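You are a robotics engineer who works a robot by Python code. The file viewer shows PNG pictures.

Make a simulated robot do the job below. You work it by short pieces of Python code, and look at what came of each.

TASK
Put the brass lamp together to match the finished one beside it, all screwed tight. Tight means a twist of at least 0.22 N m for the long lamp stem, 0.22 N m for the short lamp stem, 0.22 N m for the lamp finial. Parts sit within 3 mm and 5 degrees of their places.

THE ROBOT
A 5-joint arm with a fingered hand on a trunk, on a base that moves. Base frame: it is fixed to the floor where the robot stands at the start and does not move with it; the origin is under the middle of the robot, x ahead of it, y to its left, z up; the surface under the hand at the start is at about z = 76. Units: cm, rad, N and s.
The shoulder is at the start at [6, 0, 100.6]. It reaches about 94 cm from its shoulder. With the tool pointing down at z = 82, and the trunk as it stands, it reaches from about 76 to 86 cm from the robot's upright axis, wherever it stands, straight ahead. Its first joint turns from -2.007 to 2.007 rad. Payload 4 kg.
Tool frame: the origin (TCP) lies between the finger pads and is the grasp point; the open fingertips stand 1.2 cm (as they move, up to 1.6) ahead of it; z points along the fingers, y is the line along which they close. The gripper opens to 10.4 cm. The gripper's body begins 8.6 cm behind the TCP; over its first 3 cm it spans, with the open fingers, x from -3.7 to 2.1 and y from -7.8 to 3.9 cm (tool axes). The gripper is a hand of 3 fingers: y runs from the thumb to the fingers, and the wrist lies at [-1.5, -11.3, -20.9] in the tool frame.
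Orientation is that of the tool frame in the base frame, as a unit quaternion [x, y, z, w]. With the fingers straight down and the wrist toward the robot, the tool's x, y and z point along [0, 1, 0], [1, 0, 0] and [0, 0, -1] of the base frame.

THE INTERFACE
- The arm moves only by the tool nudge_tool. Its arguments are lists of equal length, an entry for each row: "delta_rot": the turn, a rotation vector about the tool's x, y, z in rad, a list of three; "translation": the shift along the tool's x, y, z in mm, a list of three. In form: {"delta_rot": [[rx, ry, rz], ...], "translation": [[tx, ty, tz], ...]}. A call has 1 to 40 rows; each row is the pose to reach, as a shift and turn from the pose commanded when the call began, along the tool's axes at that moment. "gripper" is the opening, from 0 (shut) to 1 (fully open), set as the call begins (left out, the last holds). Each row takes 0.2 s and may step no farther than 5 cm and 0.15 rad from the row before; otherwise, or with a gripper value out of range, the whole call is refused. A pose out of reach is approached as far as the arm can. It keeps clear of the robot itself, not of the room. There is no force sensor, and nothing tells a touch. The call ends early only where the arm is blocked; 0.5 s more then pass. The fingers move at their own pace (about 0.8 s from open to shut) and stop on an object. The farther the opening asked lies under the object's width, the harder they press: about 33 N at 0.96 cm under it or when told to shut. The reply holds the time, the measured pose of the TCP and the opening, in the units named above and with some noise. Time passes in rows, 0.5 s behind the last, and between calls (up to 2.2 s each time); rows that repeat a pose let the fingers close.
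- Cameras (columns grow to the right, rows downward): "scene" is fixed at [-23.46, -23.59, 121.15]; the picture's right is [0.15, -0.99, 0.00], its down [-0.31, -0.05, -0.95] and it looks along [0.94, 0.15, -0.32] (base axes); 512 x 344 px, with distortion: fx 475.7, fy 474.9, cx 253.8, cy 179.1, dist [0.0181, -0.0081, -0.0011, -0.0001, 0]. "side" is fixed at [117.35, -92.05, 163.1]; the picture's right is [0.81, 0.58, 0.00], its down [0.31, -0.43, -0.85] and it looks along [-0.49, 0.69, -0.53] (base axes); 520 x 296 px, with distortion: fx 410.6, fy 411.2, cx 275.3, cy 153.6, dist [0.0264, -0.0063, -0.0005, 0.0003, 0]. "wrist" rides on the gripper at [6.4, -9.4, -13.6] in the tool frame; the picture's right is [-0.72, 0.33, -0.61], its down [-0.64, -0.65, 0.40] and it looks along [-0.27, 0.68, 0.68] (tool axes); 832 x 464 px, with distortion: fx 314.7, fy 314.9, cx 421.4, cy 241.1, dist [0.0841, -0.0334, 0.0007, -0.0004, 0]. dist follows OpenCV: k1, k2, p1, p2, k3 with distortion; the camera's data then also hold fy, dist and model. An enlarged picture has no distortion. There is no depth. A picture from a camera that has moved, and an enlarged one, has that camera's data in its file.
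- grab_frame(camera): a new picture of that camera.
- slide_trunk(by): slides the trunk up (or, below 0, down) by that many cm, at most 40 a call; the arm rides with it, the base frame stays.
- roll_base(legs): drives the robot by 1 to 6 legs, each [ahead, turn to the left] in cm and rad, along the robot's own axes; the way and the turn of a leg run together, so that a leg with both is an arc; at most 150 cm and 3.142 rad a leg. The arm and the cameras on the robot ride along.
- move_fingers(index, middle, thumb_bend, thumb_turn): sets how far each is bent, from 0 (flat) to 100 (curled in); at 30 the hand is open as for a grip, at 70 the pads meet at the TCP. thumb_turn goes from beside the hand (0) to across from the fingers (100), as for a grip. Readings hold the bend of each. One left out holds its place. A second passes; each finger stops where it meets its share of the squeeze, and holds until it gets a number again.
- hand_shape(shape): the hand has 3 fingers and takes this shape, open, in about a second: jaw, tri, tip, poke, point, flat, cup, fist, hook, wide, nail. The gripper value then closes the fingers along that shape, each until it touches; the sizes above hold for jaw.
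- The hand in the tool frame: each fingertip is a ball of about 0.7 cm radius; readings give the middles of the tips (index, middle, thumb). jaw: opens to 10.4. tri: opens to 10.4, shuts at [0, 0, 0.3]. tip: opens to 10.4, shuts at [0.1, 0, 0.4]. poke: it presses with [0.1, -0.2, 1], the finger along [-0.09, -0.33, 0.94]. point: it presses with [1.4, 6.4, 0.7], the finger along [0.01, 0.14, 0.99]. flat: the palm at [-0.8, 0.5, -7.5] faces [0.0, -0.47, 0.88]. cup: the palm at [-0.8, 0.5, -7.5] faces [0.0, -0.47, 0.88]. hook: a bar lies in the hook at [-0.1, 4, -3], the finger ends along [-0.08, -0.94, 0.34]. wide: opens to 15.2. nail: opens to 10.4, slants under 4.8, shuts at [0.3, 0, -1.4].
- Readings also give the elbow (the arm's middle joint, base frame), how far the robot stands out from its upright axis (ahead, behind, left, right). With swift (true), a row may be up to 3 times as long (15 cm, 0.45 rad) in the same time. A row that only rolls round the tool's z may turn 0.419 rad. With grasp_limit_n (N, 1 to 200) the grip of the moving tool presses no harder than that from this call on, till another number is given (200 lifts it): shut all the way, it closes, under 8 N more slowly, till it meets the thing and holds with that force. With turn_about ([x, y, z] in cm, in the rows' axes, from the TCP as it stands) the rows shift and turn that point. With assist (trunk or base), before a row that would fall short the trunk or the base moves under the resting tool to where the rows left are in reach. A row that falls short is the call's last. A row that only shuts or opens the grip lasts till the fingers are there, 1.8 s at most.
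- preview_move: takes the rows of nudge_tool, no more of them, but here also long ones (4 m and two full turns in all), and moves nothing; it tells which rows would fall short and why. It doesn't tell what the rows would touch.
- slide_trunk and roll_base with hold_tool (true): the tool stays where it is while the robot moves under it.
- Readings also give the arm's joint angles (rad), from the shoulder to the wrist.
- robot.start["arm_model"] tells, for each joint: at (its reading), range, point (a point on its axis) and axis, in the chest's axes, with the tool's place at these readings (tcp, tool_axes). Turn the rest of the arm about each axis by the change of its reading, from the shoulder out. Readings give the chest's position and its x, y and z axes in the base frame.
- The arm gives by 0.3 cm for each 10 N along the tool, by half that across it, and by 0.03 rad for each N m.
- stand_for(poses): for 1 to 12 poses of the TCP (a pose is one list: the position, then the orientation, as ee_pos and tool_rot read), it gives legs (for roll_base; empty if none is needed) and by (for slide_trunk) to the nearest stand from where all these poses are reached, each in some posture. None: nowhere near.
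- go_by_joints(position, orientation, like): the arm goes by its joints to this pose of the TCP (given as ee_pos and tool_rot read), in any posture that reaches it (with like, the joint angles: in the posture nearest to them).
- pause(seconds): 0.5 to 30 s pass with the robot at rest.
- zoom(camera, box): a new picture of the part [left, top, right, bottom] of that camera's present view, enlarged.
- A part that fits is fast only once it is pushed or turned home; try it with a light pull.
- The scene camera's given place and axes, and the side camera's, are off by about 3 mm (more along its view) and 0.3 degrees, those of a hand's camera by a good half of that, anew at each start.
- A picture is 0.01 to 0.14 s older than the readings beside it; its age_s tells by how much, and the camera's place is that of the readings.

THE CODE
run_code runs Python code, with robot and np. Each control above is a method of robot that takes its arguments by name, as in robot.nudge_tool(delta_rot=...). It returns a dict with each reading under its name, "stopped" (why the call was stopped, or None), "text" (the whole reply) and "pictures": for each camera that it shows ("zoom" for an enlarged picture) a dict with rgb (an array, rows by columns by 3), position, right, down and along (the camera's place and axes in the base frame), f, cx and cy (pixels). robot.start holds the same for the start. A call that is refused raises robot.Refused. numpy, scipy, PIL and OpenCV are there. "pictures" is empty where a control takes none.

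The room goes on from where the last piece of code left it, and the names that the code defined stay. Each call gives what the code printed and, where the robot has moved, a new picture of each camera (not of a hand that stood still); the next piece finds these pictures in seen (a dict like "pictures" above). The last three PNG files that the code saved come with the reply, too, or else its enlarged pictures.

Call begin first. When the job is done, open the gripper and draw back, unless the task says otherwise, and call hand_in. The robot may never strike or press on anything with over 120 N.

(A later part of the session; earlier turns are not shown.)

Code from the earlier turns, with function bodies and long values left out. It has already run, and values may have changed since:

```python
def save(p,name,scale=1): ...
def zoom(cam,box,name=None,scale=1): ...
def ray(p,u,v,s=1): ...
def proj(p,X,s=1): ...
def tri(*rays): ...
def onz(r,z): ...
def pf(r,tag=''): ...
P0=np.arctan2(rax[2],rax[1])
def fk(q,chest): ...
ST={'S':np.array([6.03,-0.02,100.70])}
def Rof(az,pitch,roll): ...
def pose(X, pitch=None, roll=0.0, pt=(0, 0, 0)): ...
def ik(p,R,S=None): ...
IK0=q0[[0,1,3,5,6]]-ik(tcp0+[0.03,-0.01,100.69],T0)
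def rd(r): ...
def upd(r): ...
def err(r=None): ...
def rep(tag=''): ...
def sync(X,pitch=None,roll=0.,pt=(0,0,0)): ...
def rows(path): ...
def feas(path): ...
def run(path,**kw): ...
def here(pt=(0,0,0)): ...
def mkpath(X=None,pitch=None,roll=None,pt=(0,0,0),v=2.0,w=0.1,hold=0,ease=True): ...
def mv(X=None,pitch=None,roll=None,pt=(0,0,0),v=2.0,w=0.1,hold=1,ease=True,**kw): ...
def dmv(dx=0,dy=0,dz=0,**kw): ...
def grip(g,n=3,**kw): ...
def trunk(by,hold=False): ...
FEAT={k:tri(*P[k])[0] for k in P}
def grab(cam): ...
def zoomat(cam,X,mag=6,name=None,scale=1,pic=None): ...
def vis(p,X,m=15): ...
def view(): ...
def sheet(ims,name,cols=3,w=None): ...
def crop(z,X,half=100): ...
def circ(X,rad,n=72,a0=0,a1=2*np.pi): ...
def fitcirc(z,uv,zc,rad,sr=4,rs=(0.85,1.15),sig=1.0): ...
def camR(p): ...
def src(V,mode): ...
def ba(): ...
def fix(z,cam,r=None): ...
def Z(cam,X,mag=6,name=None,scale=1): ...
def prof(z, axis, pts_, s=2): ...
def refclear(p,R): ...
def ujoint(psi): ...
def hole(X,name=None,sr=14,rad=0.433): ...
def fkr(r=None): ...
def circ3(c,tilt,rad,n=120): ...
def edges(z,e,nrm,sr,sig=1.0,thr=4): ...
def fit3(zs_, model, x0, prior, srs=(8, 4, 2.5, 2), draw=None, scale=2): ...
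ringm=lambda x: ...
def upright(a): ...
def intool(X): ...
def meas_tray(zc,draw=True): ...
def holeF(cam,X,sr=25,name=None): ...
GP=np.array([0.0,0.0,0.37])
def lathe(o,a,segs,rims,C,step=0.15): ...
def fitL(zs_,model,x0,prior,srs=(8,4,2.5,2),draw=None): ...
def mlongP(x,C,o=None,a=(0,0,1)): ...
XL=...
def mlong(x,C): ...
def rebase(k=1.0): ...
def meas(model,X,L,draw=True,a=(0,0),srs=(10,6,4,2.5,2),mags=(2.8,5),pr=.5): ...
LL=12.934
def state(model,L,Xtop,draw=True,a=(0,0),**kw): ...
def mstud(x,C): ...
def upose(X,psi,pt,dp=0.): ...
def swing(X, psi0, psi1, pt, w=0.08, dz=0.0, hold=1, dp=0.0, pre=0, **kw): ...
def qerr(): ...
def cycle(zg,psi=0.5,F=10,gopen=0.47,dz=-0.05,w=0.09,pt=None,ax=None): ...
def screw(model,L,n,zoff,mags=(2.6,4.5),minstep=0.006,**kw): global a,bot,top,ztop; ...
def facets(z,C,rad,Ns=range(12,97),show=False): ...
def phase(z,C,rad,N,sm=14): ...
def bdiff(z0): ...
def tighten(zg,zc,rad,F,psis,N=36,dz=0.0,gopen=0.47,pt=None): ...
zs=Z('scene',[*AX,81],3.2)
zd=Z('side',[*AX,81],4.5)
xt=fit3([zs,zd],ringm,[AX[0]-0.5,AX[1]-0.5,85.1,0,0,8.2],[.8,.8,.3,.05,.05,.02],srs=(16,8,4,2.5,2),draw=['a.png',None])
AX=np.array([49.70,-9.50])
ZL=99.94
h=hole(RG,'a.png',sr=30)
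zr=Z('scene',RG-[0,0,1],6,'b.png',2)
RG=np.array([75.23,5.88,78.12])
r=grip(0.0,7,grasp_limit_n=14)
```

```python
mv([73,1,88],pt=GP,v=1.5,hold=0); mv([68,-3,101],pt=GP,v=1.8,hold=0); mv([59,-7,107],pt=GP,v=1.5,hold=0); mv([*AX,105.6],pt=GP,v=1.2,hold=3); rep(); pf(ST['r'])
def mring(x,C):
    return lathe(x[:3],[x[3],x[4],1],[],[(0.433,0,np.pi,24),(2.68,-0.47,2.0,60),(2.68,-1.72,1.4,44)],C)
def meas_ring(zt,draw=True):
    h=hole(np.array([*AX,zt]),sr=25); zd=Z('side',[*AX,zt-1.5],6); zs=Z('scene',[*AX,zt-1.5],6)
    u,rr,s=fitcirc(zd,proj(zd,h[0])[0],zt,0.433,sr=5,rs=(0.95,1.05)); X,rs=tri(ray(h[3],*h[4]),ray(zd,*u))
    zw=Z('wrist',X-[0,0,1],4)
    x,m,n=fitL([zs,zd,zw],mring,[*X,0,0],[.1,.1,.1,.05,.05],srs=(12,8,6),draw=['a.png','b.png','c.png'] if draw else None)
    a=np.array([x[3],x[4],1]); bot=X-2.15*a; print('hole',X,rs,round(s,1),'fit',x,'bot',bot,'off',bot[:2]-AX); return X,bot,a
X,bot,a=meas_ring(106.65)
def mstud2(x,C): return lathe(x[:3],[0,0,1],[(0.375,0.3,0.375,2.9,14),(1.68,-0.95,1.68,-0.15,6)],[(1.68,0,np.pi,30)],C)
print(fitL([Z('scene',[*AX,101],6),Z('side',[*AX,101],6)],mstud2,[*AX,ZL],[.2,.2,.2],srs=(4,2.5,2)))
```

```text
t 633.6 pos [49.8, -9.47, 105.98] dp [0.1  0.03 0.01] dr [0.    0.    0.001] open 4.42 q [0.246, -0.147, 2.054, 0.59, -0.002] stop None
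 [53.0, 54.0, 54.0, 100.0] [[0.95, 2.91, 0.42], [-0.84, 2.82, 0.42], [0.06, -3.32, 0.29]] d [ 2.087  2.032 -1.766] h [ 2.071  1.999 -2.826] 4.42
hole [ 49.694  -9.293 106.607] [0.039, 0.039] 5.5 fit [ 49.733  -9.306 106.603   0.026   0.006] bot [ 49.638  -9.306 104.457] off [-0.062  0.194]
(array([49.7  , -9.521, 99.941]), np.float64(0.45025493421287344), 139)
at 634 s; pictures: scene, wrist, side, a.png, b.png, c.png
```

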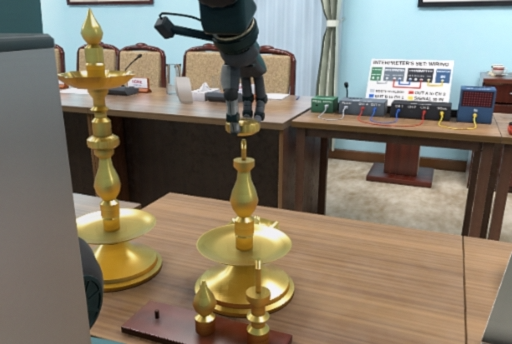

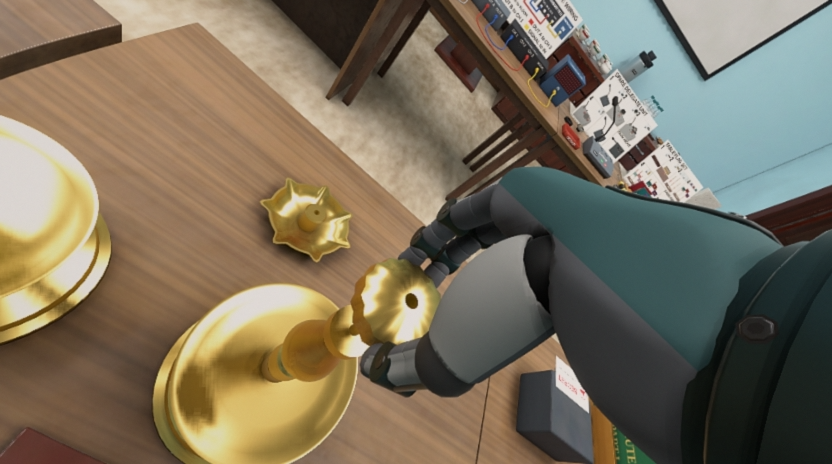

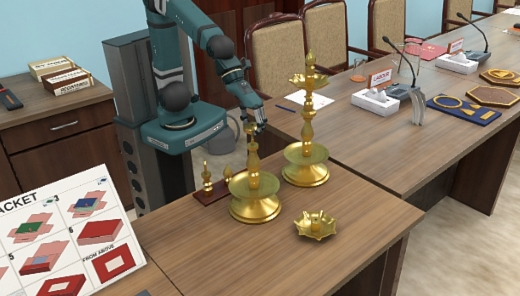

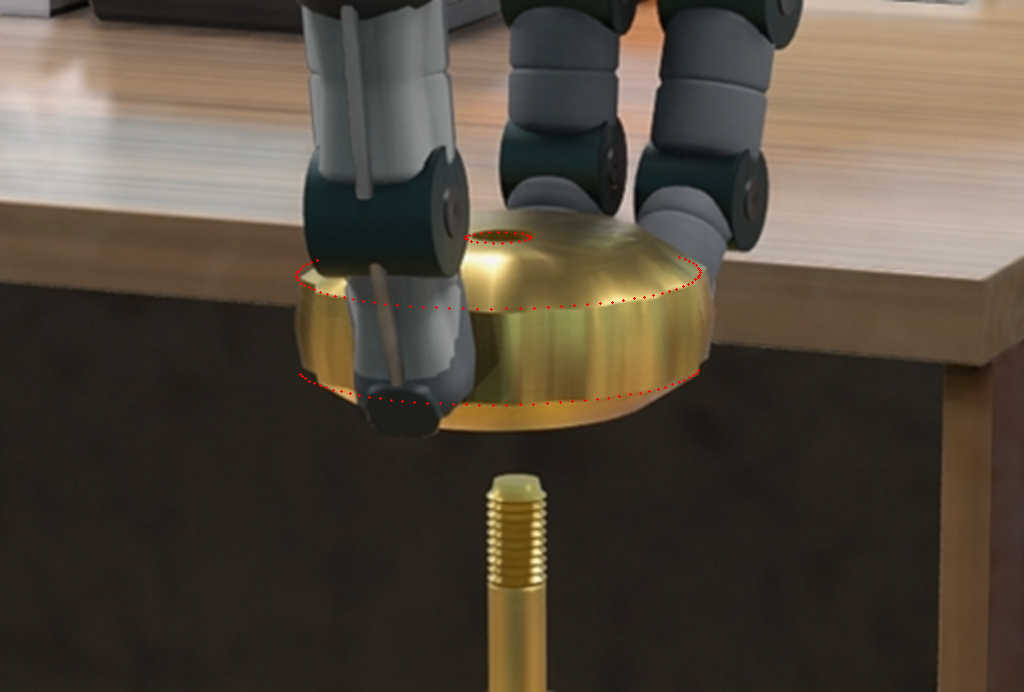

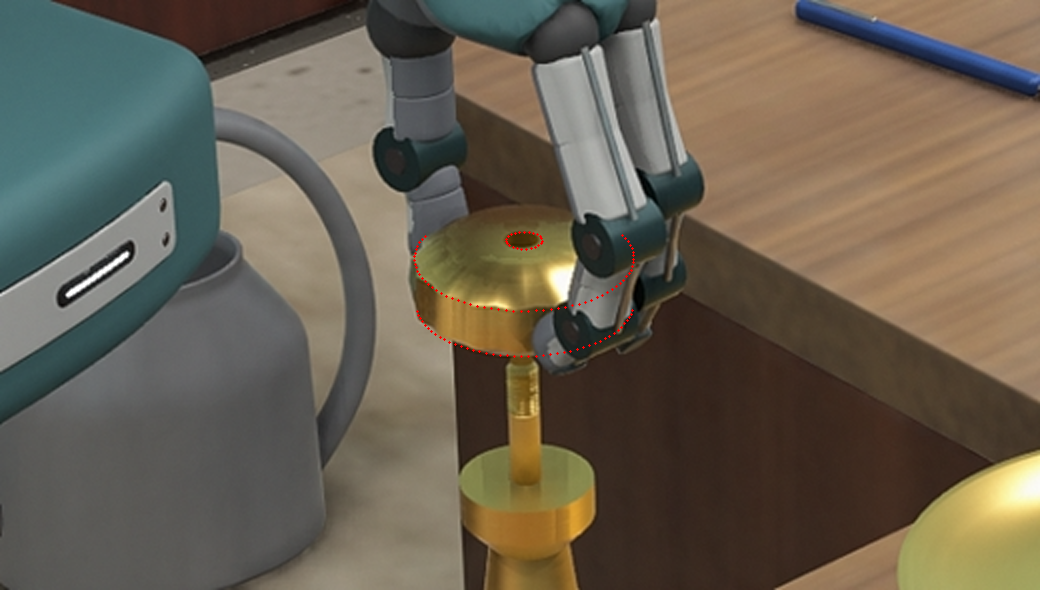

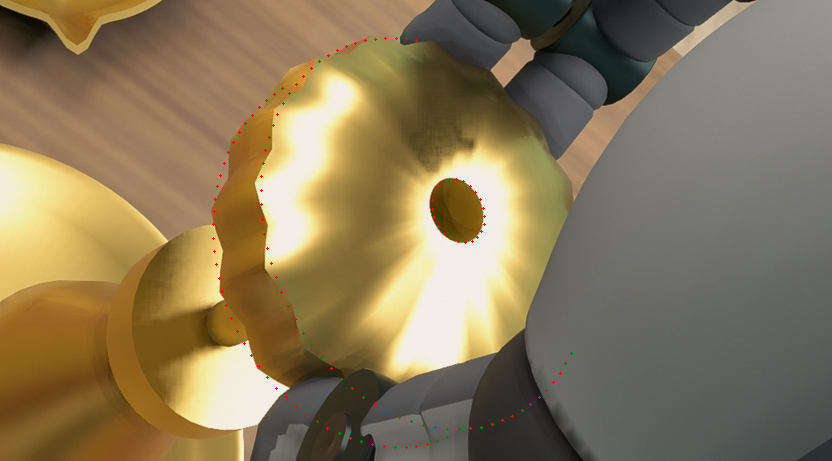

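```python
AX=np.array([49.70,-9.515])
pi_,ro=upright([0.018,0.004,1]); bot=np.array([49.67,-9.31,104.46]); PT=intool(bot)
mv([*AX,103.55],pi_,ro,pt=PT,v=0.3,hold=3)
X,bot,a=meas_ring(103.55+2.15,False)
off=(bot[:2]-AX)*0.6; print(off)
for zt in (103.15,102.8,102.2,101.4,100.6,100.05):
    mv([*(AX-off),zt],pt=PT,v=0.2,hold=2)
    if zt>101.3:
        X,bot,a=meas_ring(zt+2.15,False); lag=bot[2]-zt
    else: lag=(fkr()[0]-ST['p'])[2]
    print(zt,round(lag,3),fkr()[0]-ST['p'])
    if lag>0.18: print('lag');break
Z('scene',[*AX,101.5],6,'a.png',2); Z('side',[*AX,101.5],6,'b.png',2);
```

```text
hole [ 49.746  -9.473 105.698] [0.059, 0.059] 5.5 fit [ 49.794  -9.467 105.689   0.007  -0.007] bot [ 49.732  -9.457 103.548] off [0.032 0.058]
[0.019 0.035]
hole [ 49.708  -9.564 105.331] [0.042, 0.042] 5.4 fit [ 49.742  -9.556 105.315  -0.011  -0.007] bot [ 49.731  -9.55  103.181] off [ 0.031 -0.035]
103.15 0.031 [0.096 0.019 0.053]
hole [ 49.65   -9.531 105.012] [0.035, 0.035] 5.4 fit [ 49.667  -9.52  105.019  -0.002  -0.01 ] bot [ 49.655  -9.51  102.862] off [-0.045  0.005]
102.8 0.062 [0.037 0.035 0.073]
hole [ 49.652  -9.527 104.383] [0.024, 0.024] 5.4 fit [ 49.656  -9.538 104.399  -0.004  -0.01 ] bot [ 49.66   -9.506 102.233] off [-0.04   0.009]
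102.2 0.033 [ 0.069  0.026 -0.003]
hole [ 49.651  -9.45  103.538] [0.051, 0.051] 4.3 fit [ 49.703  -9.46  103.514  -0.005  -0.012] bot [ 49.66   -9.425 101.388] off [-0.04  0.09]
101.4 -0.012 [ 0.067  0.127 -0.009]
100.6 -0.025 [ 0.079  0.024 -0.025]
100.05 0.025 [0.096 0.019 0.025]
at 646 s; pictures: scene, wrist, side, a.png, b.png
```

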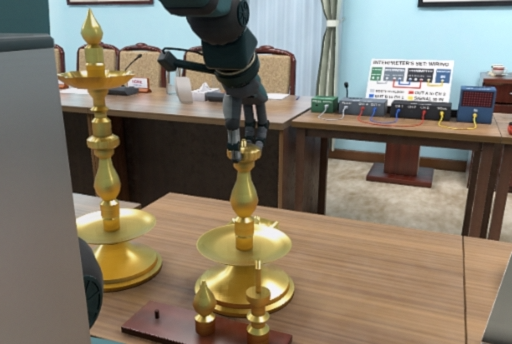

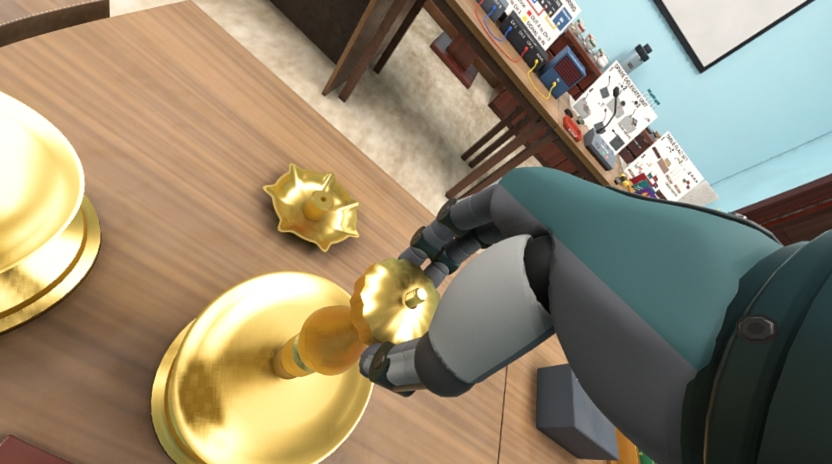

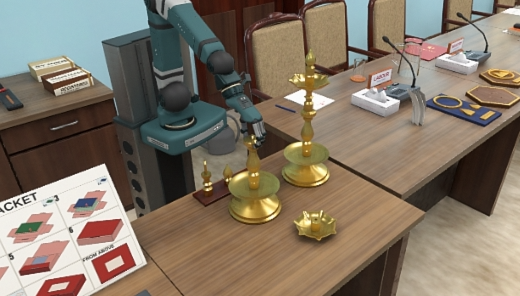

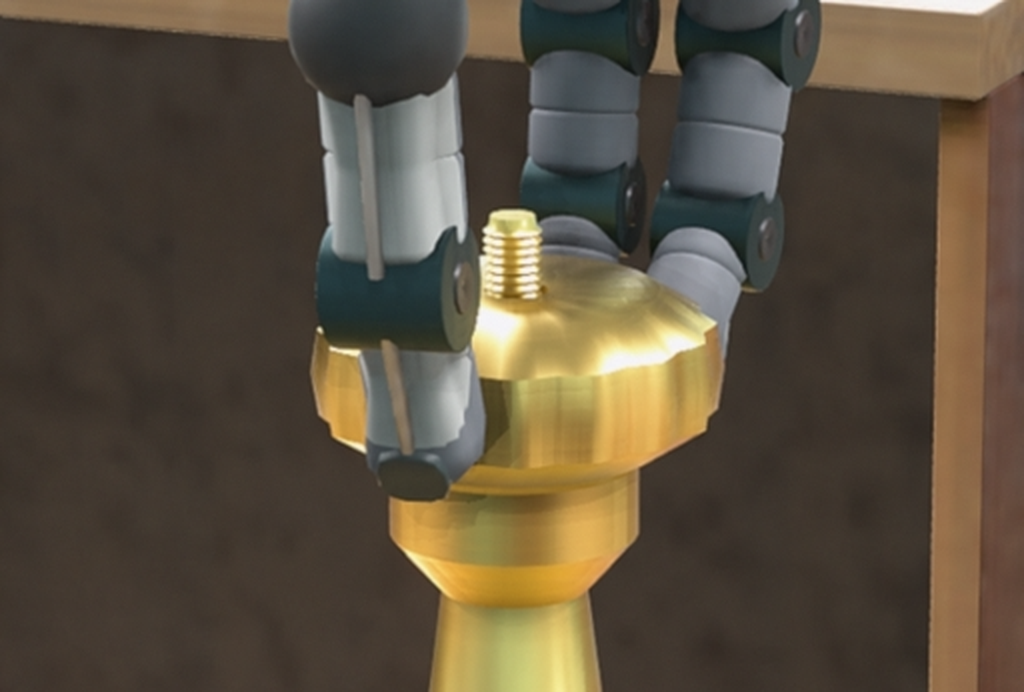

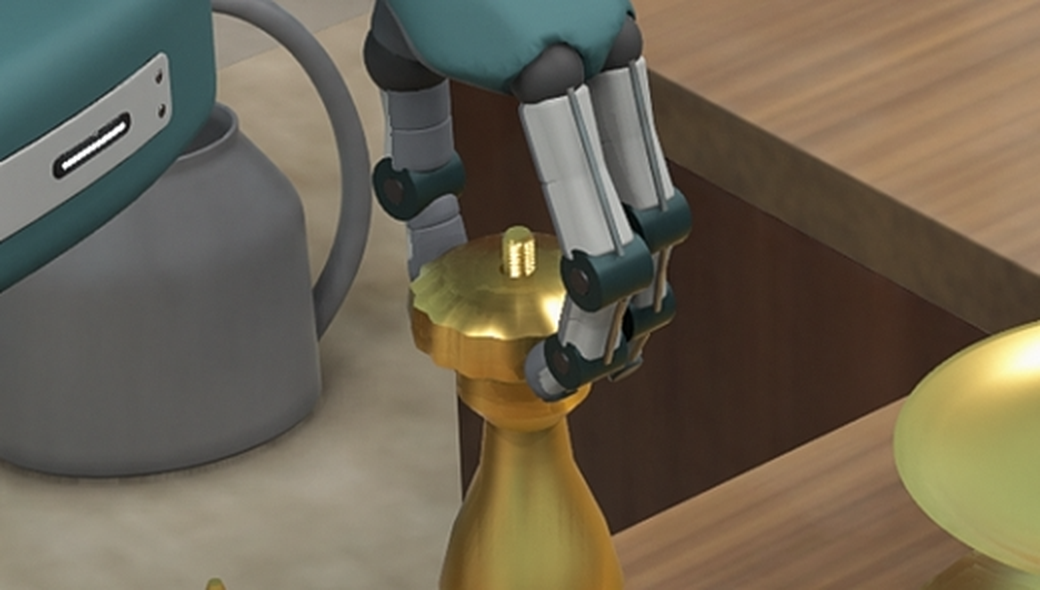

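```python
grip(0.75,4); dmv(dz=6,v=1); mv([50,-16,108],P0,0,v=1.5); trunk(40,hold=True); rep(); print(rebase())
print(fitL([Z('scene',[*AX,95],2.6),Z('side',[*AX,95],4.5)],mlong,[*AX,ZL,0,0],[.3,.3,.3,.03,.03],srs=(4,2.5,2)))
SS=FEAT['short_sh'].copy()
for X in ([*SS[:2],85.05],[*SS[:2],93],[*SS[:2],95],[37,-16,100],[42,-15,112],[*AX,113],[*AX,109.5]):
    print(X,ik(*pose(X,pt=GP))+IK0)
mv([40,-18,99],v=1.5,gripper=0.55); rep()
zs1=Z('scene',[*SS[:2],84],3.5); zd=Z('side',[*SS[:2],84],6)
def mshortP(x,C,o=None,a=(0,0,1)):
    zb,rs_,zt,rn,zm,rm,rc=x[:7]
    o=np.array(x[7:10]) if o is None else o
    segs=[(rs_,zb+.3,rs_,zt-.2,10),(rc,-0.9,rc,-0.15,5),(0.365,0.6,0.365,4.7,16),(rn,-3.2,rn,-2.4,5)]
    rims=[(rs_,zb,1.2,14),(rc,0,np.pi,30),(rs_,zt,1.3,14),(rm,zm,1.4,14)]
    return lathe(o,a,segs,rims,C)
XS,m,n=fitL([zs1,zd],mshortP,[-8.4,1.63,-5.95,1.0,-3.95,1.61,1.68,*SS[:2],85.6],[.3,.1,.3,.1,.3,.1,.05,.2,.2,.2],srs=(7,4,2.5,2),draw=['a.png','b.png']); print(XS,m,n)
```

```text
t 654.7 pos [50.05, -16.02, 107.96] dp [ 0.05 -0.02 -0.04] dr [-0.    -0.     0.001] open 8.06 q [0.38, -0.094, 1.972, 0.618, 0.002] stop None
[ 0.03   0.036 -0.115]
(array([49.745, -9.533, 99.934,  0.007, -0.006]), np.float64(0.25259867027770877), 210)
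[np.float64(33.387253677338286), np.float64(-14.415777261256322), 85.05] [ 0.533 -0.118  2.774 -0.161 -0.   ]
[np.float64(33.387253677338286), np.float64(-14.415777261256322), 93] [ 0.533 -0.401  2.68   0.216 -0.   ]
[np.float64(33.387253677338286), np.float64(-14.415777261256322), 95] [ 0.533 -0.45   2.646  0.3   -0.   ]
[37, -16, 100] [ 0.519 -0.394  2.452  0.438 -0.   ]
[42, -15, 112] [ 0.433 -0.346  2.07   0.771 -0.   ]
[np.float64(49.7), np.float64(-9.515), 113] [ 0.248 -0.176  1.897  0.775 -0.   ]
[np.float64(49.7), np.float64(-9.515), 109.5] [ 0.248 -0.167  1.986  0.676 -0.   ]
 t 657.8 pos [40.09, -17.97, 99.14] dp [0.09 0.03 0.14] dr [-0.002 -0.004 -0.002] open 5.64 q [0.529, -0.257, 2.386, 0.361, 0.0] stop None
[ -8.491   1.581  -5.935   0.986  -3.814   1.595   1.691  33.39  -14.424  85.599] 0.2534835048965487 260
at 658 s; pictures: scene, wrist, side, a.png, b.png
```

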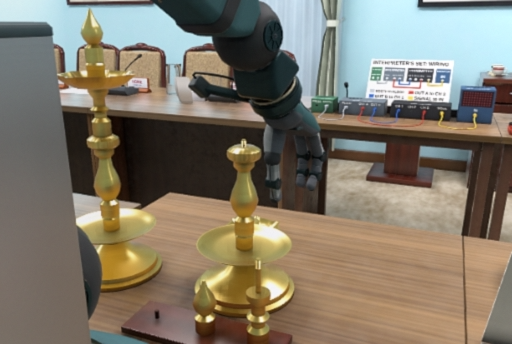

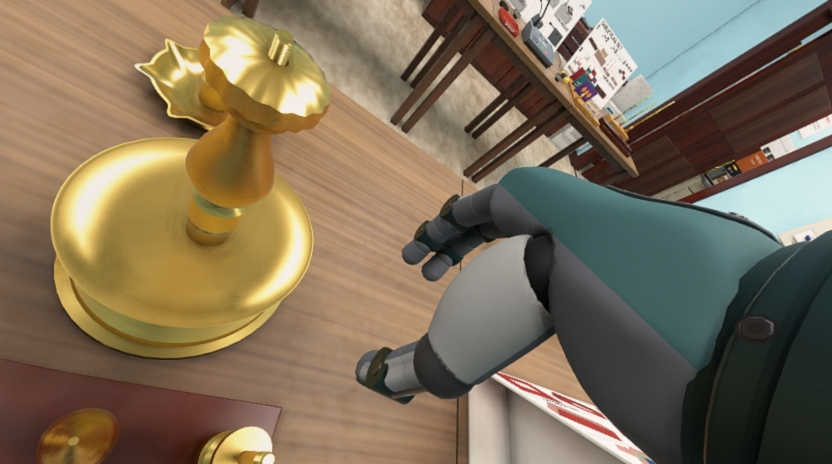

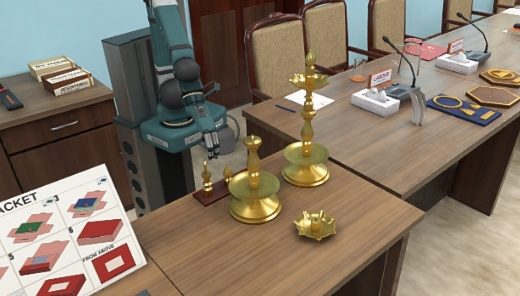

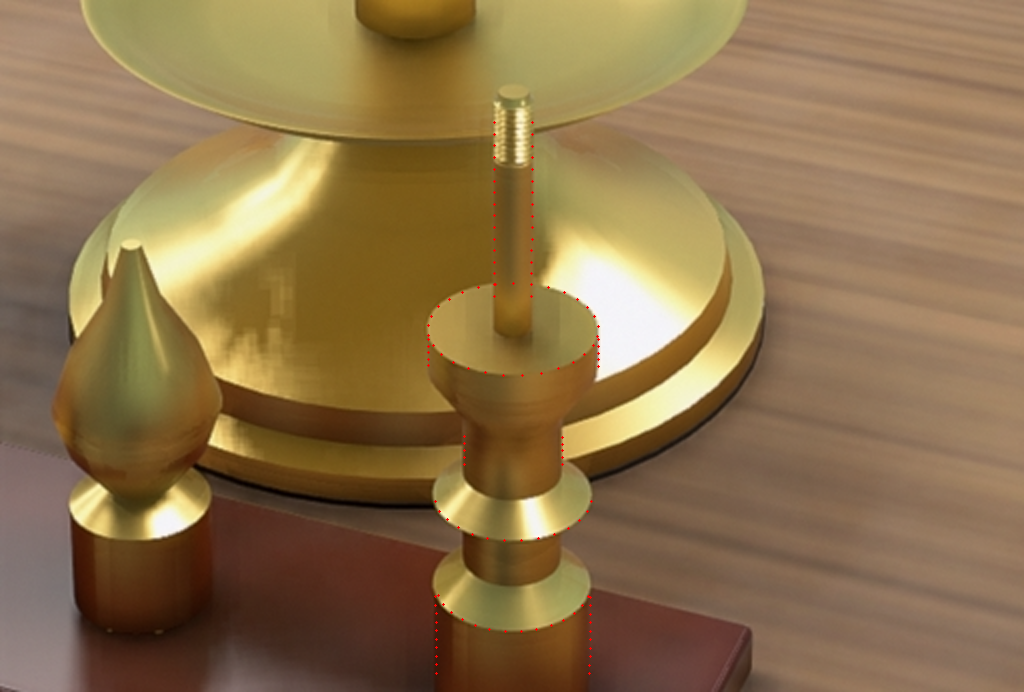

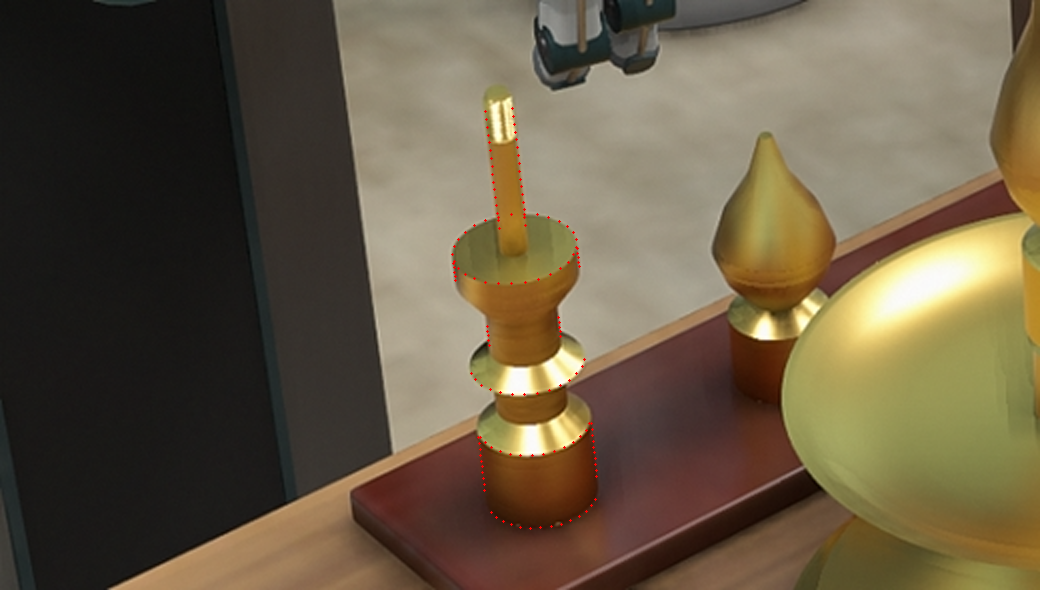

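```python
mv([42,-22,106],v=1.5); mv([52,-24,108],v=1.5)
r=trunk(25,hold=True); print(r['text']); rep()
```

```text
t: 666.7
ee_pos: [51.91, -24.0, 107.99]
tool_rot: [0.863, 0.505, 0.0, -0.001]
opening: 5.64
shape: tri
bend: [48.0, 48.0, 48.0, 100.0]
fingertips: [[0.89, 3.44, 0.36], [-0.93, 3.55, 0.38], [0.01, -3.64, 0.26]]
joint angles: [0.51, 0.426, 0.0, 2.117, 0.0, -0.045, 0.0]
elbow: [21.04, -8.52, 155.99]
trunk travel left (down, up): [-78.1, 20.9]
robot x, y, heading: [0.13, -0.09, 0.002]
stands out: [57.9, 28.6, 32.6, 32.6]
chest position: [-0.03, -0.07, 126.65]
chest axes: [[1.0, 0.0, -0.0001], [0.0, 1.0, 0.0001], [0.0001, -0.0001, 1.0]]
 t 666.7 pos [51.91, -24.0, 107.99] dp [-0.09  0.   -0.01] dr [ 0.002  0.001 -0.002] open 5.64 q [0.51, 0.426, 2.117, -0.045, 0.0] stop None
at 667 s; pictures: scene, wrist, side
```

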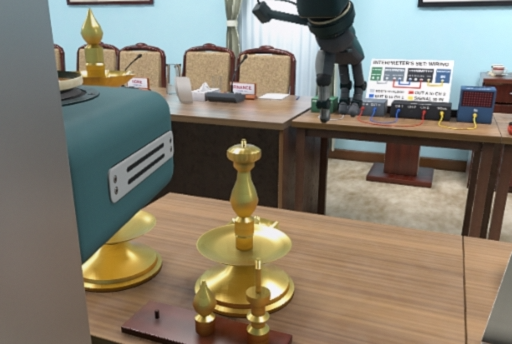

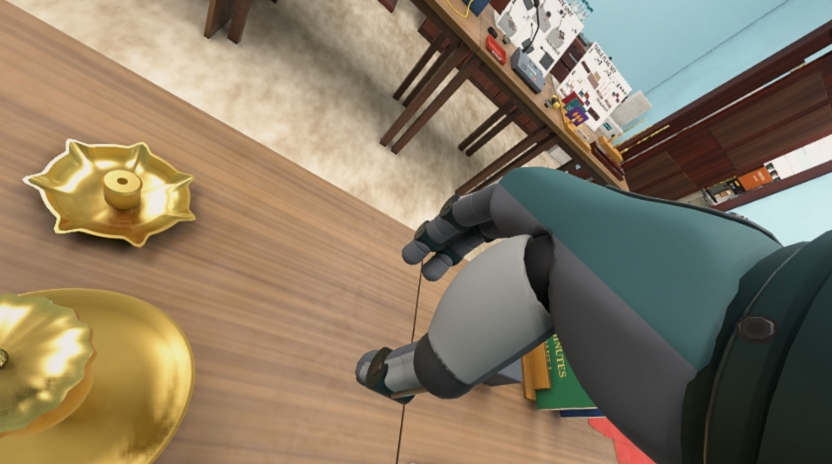

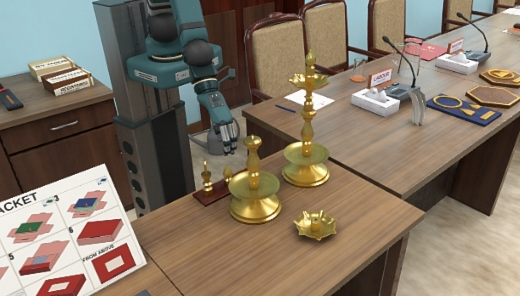

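```python
r=trunk(14,hold=True); print(r['chest position']); print(rebase())
SS=np.array([33.39,-14.42,85.6]); SL=8.45
def mshort(x,C): return mshortP(XS,C,np.array(x[:3]),[x[3],x[4],1])
for X in ([*SS[:2],85.05],[*SS[:2],93],[*SS[:2],96],[38,-18,100],[43,-18,113],[*AX,113],[*AX,109.5]):
    print(np.round(X,1),ik(*pose(X,pt=GP))+IK0)
mv([40,-18,99],v=1.5); mv([*SS[:2],93],pt=GP,v=1.0,hold=2); print(rebase(0.7))
mv([*SS[:2],85.3],pt=GP,v=0.7,hold=2); print(rebase(0.5)); mv([*SS[:2],85.08],pt=GP,v=0.2,hold=2); rep(); print(fkr()[0]-ST['p'])
grip(0.40,3); r=grip(0.0,8,grasp_limit_n=20); pf(r)
print(meas(mshort,SS,2,mags=(3.5,6)))
```

```text
[-0.01, 0.02, 140.77]
[ 0.012 -0.019 -0.083]
[ 33.4 -14.4  85. ] [ 0.533  1.515  2.15  -1.17  -0.   ]
[ 33.4 -14.4  93. ] [ 0.533  1.275  2.375 -1.154 -0.   ]
[ 33.4 -14.4  96. ] [ 0.533  1.174  2.451 -1.129 -0.   ]
[ 38 -18 100] [ 0.553  0.978  2.406 -0.889 -0.   ]
[ 43 -18 113] [ 0.489  0.511  2.454 -0.469 -0.   ]
[ 49.7  -9.5 113. ] [ 0.248  0.551  2.34  -0.396 -0.   ]
[ 49.7  -9.5 109.5] [ 0.248  0.665  2.313 -0.482 -0.   ]
[ 0.023 -0.067  0.132]
[-0.041 -0.     0.018]
 t 681.3 pos [33.4, -14.39, 85.43] dp [ 0.01  0.03 -0.02] dr [ 0.001 -0.002 -0.003] open 5.64 q [0.532, 1.515, 2.152, -1.173, 0.003] stop None
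[0.016 0.042 0.023]
 [60.0, 60.0, 60.0, 100.0] [[0.93, 2.0, 0.37], [-0.84, 1.97, 0.34], [-0.03, -2.16, 0.32]] d [ 1.499  1.457 -1.044] h [ 1.375  1.369 -1.918] 2.51
(array([ 33.389, -14.411,  85.599,   0.008,  -0.003]), np.float64(0.25))
at 685 s; pictures: scene, wrist, side, b.png, c.png
```

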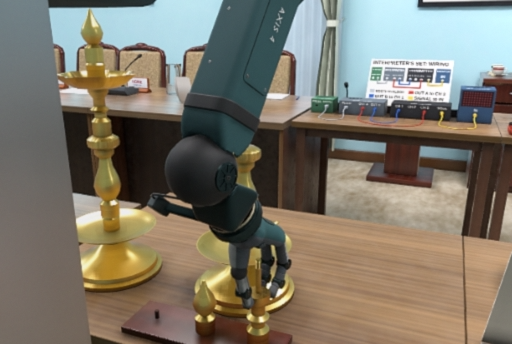

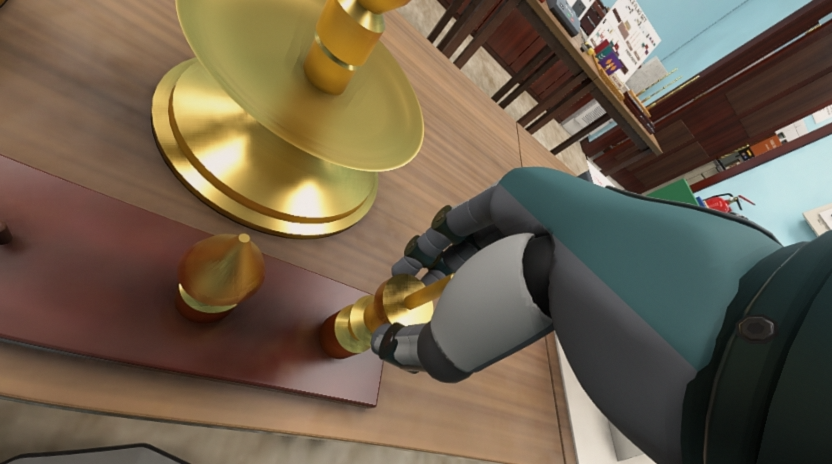

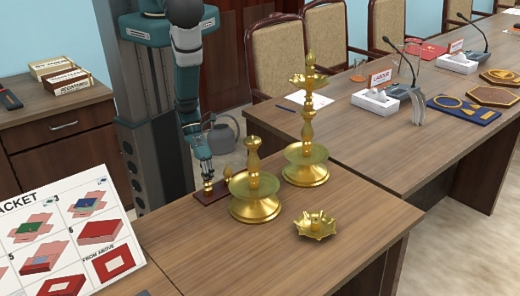

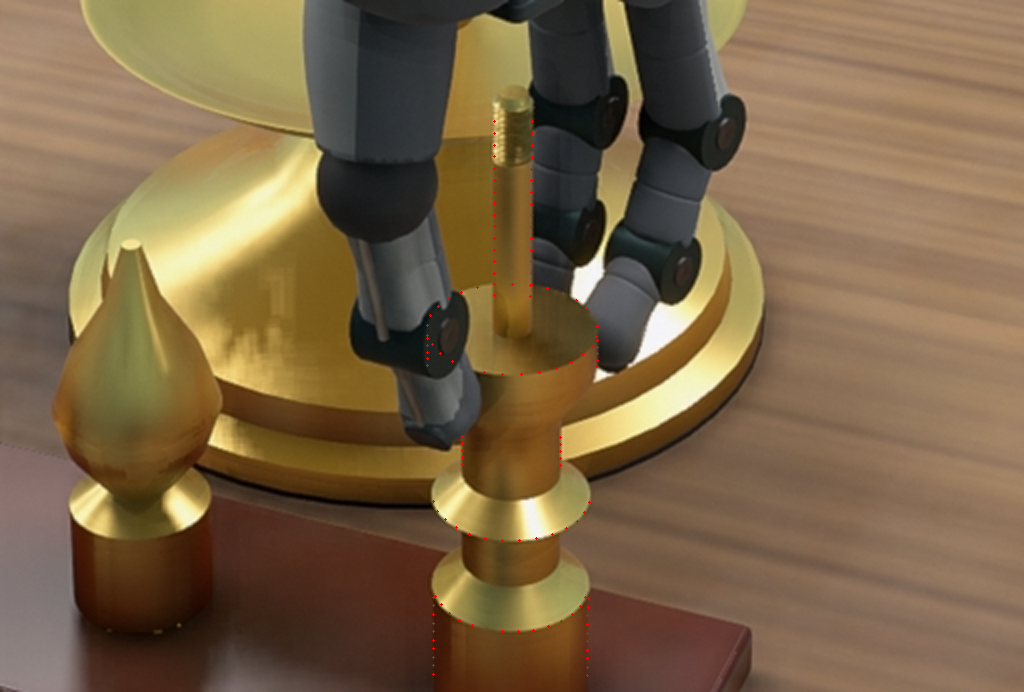

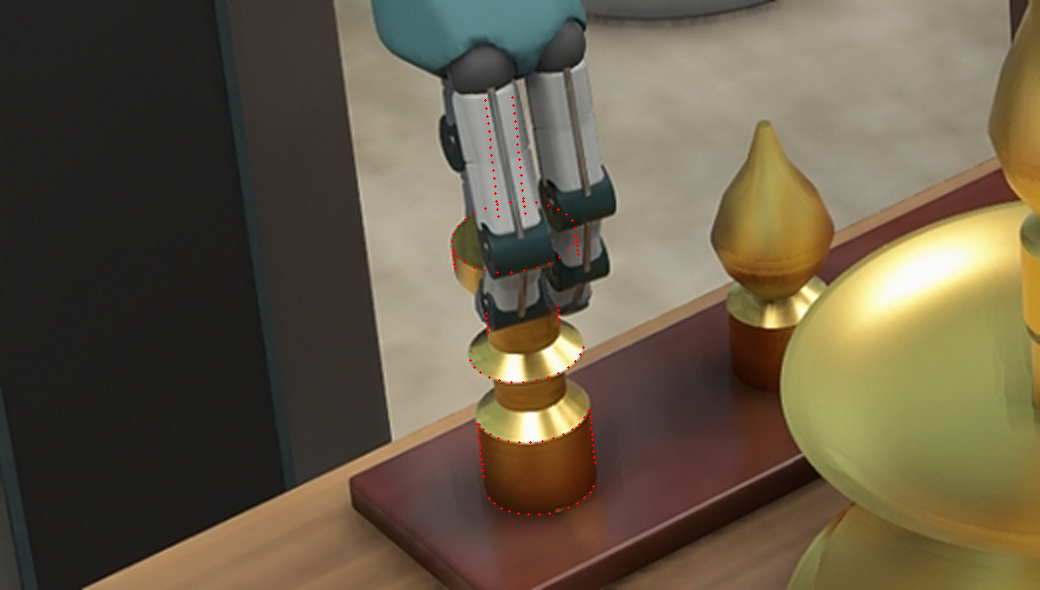

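```python
dmv(dz=1.0,v=0.25,hold=0); dmv(dz=2.0,v=0.4); print(meas(mshort,SS+[0,0,3],3,False,mags=(3.5,6)))
mv([34,-15,95],pt=GP,v=1.2,hold=0); mv([38.5,-18,101],pt=GP,v=1.2,hold=0); mv([43,-18,113],pt=GP,v=1.5,hold=0); mv([*AX,113],pt=GP,v=1.2,hold=3); rep(); pf(ST['r'])
def mlong2(x,C):
    zb,rs_,zt,ru1,ru2,rl1,rl2,rst=XL[:8]
    return lathe(x[:3],[x[3],x[4],1],[(rs_,zb+.3,rs_,zt-.2,10),(1.68,-0.95,1.68,-0.45,4),(0.365,2.3,0.365,3.0,8),(ru1,-6.3,ru2,-4.3,8),(rl1,-9.2,rl2,-8.4,4)],[(rs_,zb,1.2,14),(rs_,zt,1.2,12),(0.3,3.3,np.pi,14)],C)
x,m,n=fitL([Z('scene',[*AX,95.5],2.6),Z('side',[*AX,95.5],4.5),Z('scene',[*AX,101.5],6),Z('side',[*AX,101.5],6)],mlong2,[*AX,ZL,0,0],[.3,.3,.3,.03,.03],srs=(4,2.5,2),draw=[None,None,'a.png',None]); print(x,m,'tip',x[:3]+3.3*np.array([x[3],x[4],1]))
top,bot,a=state(mshort,SL,[*AX,113.5],mags=(3.5,6))
```

```text
(array([ 33.459, -14.579,  88.522,   0.023,  -0.007]), np.float64(0.27))
 t 699.4 pos [49.7, -9.33, 113.34] dp [ 0.     0.185 -0.03 ] dr [ 0.    -0.     0.002] open 2.38 q [0.246, 0.55, 2.344, -0.398, 0.0] stop None
 [60.0, 61.0, 60.0, 100.0] [[0.84, 1.85, 0.37], [-0.88, 1.88, 0.44], [0.04, -2.1, 0.34]] d [ 1.409  1.483 -0.992] h [ 1.255  1.237 -1.882] 2.38
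[49.697 -9.498 99.946  0.002 -0.002] 0.2525811125753371 tip [ 49.704  -9.505 103.246]
top [ 49.668  -9.514 113.528] tilt [0.012 0.001] bot [ 49.569  -9.522 105.078] off [-0.131 -0.007] fit 0.28
at 699 s; pictures: scene, wrist, side, a.png, b.png, c.png
```

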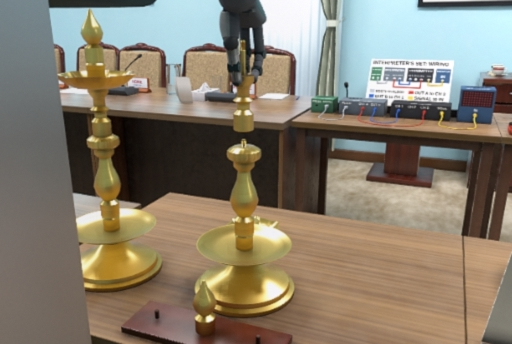

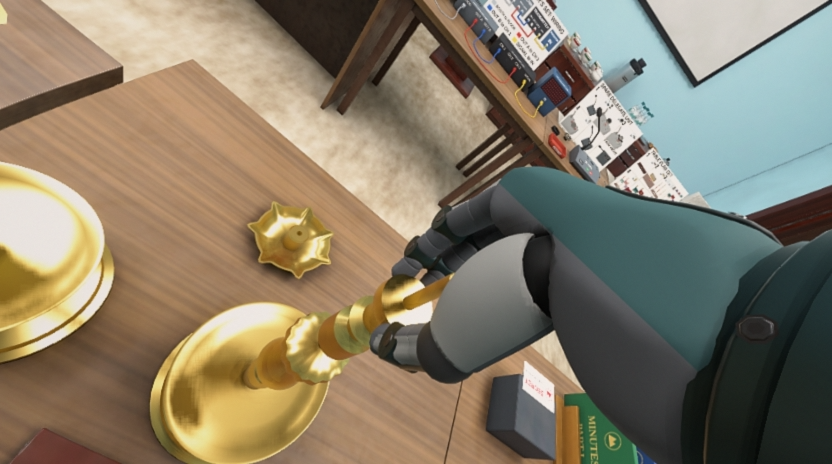

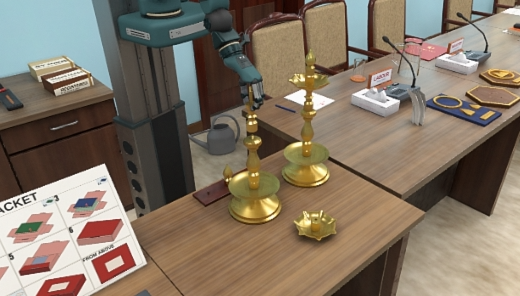

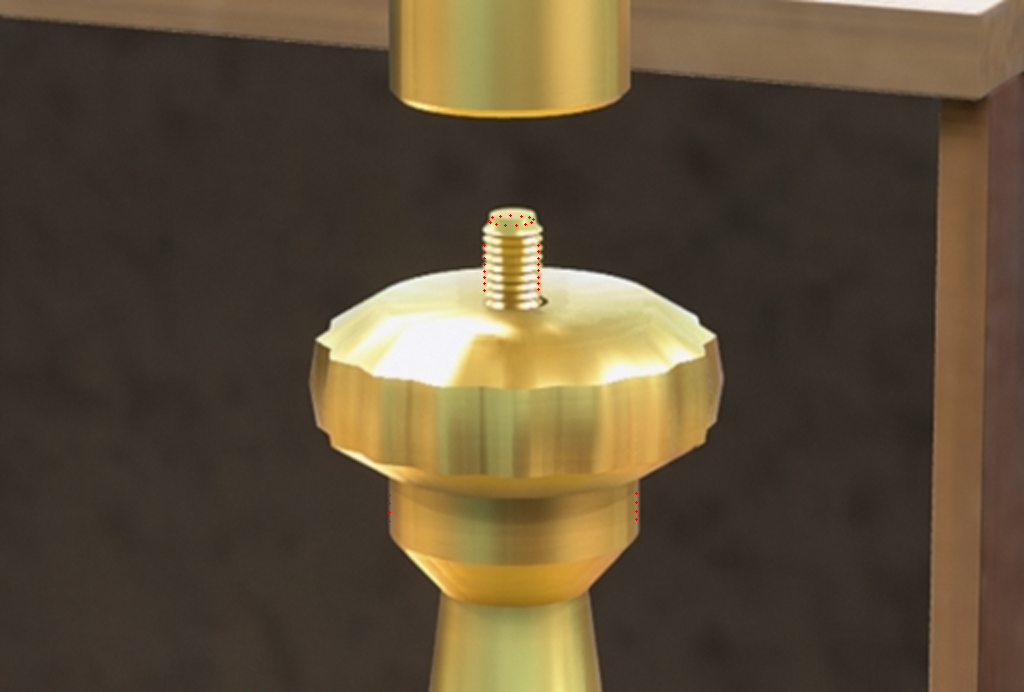

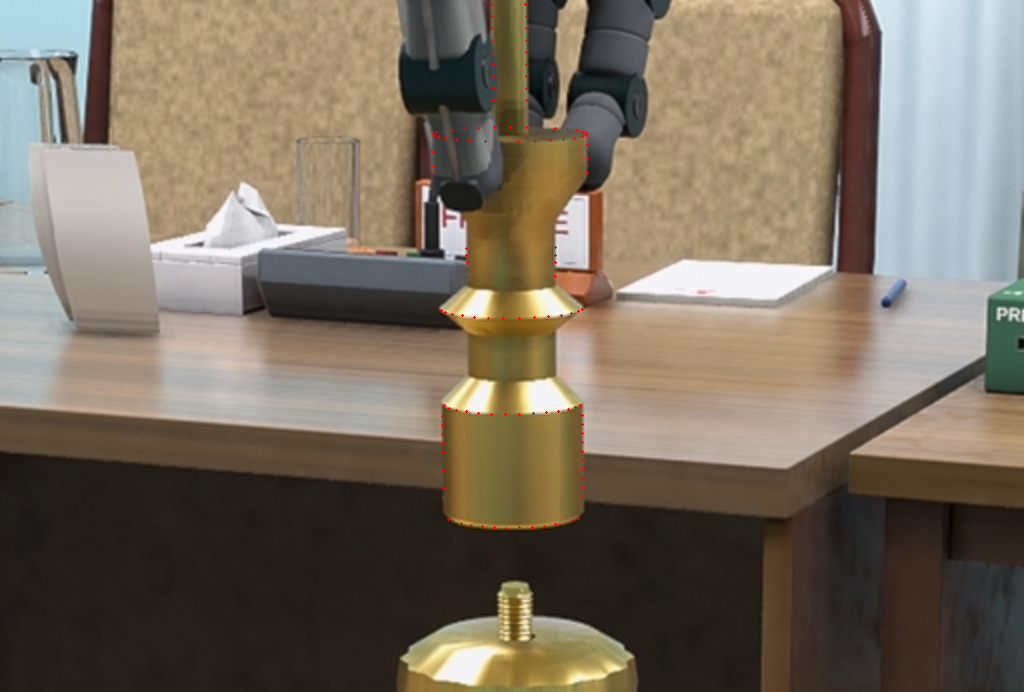

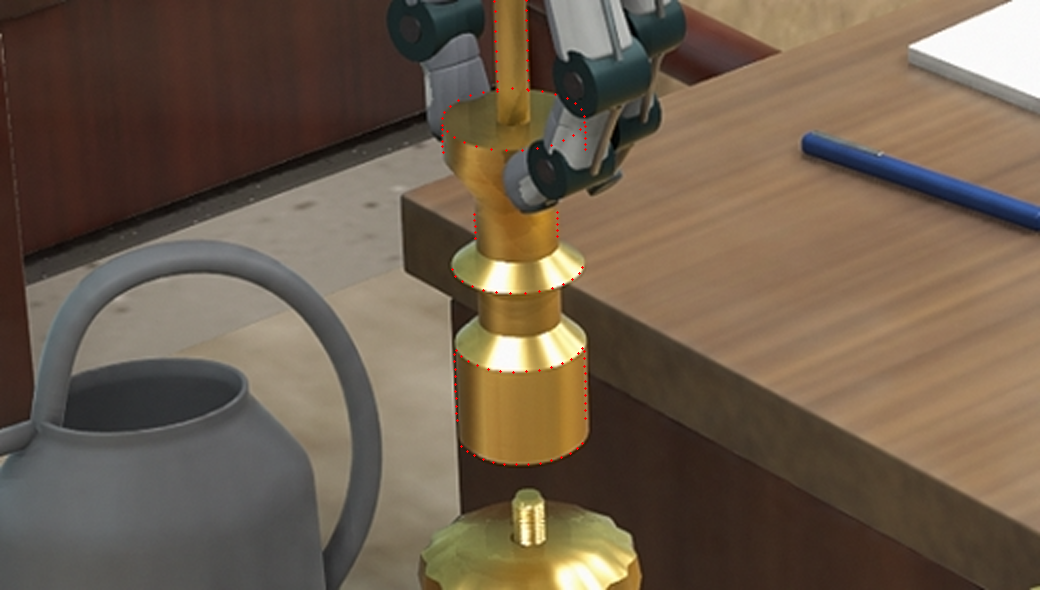

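```python
AX=np.array([49.704,-9.512]); SL=8.52
def insert(model,L,ztip,mags,top,a):
    bot=top-L*a
    pi_,ro=upright(a); PT=intool(bot)
    mv([*AX,ztip+0.45],pi_,ro,pt=PT,v=0.3,hold=3)
    top,bot,a=state(model,L,[*AX,ztip+0.45+L],False,mags=mags)
    off=np.zeros(2)
    for it in range(3):
        e=bot[:2]-AX
        if np.linalg.norm(e)<0.06: break
        off+=0.6*e; mv([*(AX-off),ztip+0.35],pt=PT,v=0.2,hold=3)
        top,bot,a=state(model,L,[*AX,ztip+0.35+L],False,mags=mags)
    off+=0.4*(bot[:2]-AX); z0=bot[2]-here(PT)[2]
    for d in (0.0,0.25,0.5,0.75,0.95):
        zt=ztip-d
        mv([*(AX-off),zt-z0],pt=PT,v=0.15,hold=2)
        top,bot,a=state(model,L,[*AX,max(zt,ztip-0.62)+L],False,mags=mags); print('  aim',round(zt,2),'fk-cmd',fkr()[0]-ST['p'])
        if bot[2]-zt>0.13: print('lag'); break
    return top,bot,a
top,bot,a=insert(mshort,SL,103.33,(3.5,6),top,a)
Z('scene',[*AX,103.5],6,'a.png',2); Z('side',[*AX,103.5],6,'b.png',2);
```

```text
top [ 49.723  -9.631 112.249] tilt [-0.006 -0.004] bot [ 49.777  -9.597 103.729] off [ 0.073 -0.085] fit 0.27
top [ 49.74   -9.587 112.191] tilt [-0.003 -0.006] bot [ 49.767  -9.536 103.672] off [ 0.063 -0.024] fit 0.26
top [ 49.739  -9.582 112.189] tilt [-0.004 -0.005] bot [ 49.769  -9.543 103.67 ] off [ 0.065 -0.031] fit 0.26
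top [ 49.644  -9.499 112.185] tilt [-0.004 -0.006] bot [ 49.682  -9.451 103.665] off [-0.022  0.061] fit 0.26
top [ 49.698  -9.59  111.97 ] tilt [-0.006 -0.006] bot [ 49.75   -9.537 103.45 ] off [ 0.046 -0.025] fit 0.25
  aim 103.33 fk-cmd [-0.021 -0.023  0.053]
top [ 49.622  -9.607 111.644] tilt [-0.006 -0.007] bot [ 49.676  -9.549 103.124] off [-0.028 -0.037] fit 0.25
  aim 103.08 fk-cmd [-0.094 -0.005  0.006]
top [ 49.628  -9.602 111.39 ] tilt [-0.005 -0.007] bot [ 49.673  -9.544 102.87 ] off [-0.031 -0.032] fit 0.25
  aim 102.83 fk-cmd [ 0.032 -0.037  0.069]
top [ 49.708  -9.567 111.166] tilt [ 0.001 -0.009] bot [ 49.699  -9.491 102.646] off [-0.005  0.021] fit 0.24
  aim 102.58 fk-cmd [-0.006 -0.027  0.017]
top [ 49.705  -9.567 111.162] tilt [ 0.001 -0.008] bot [ 49.698  -9.495 102.642] off [-0.006  0.017] fit 0.25
  aim 102.38 fk-cmd [-0.09  -0.006  0.131]
lag
at 710 s; pictures: scene, wrist, side, a.png, b.png
```

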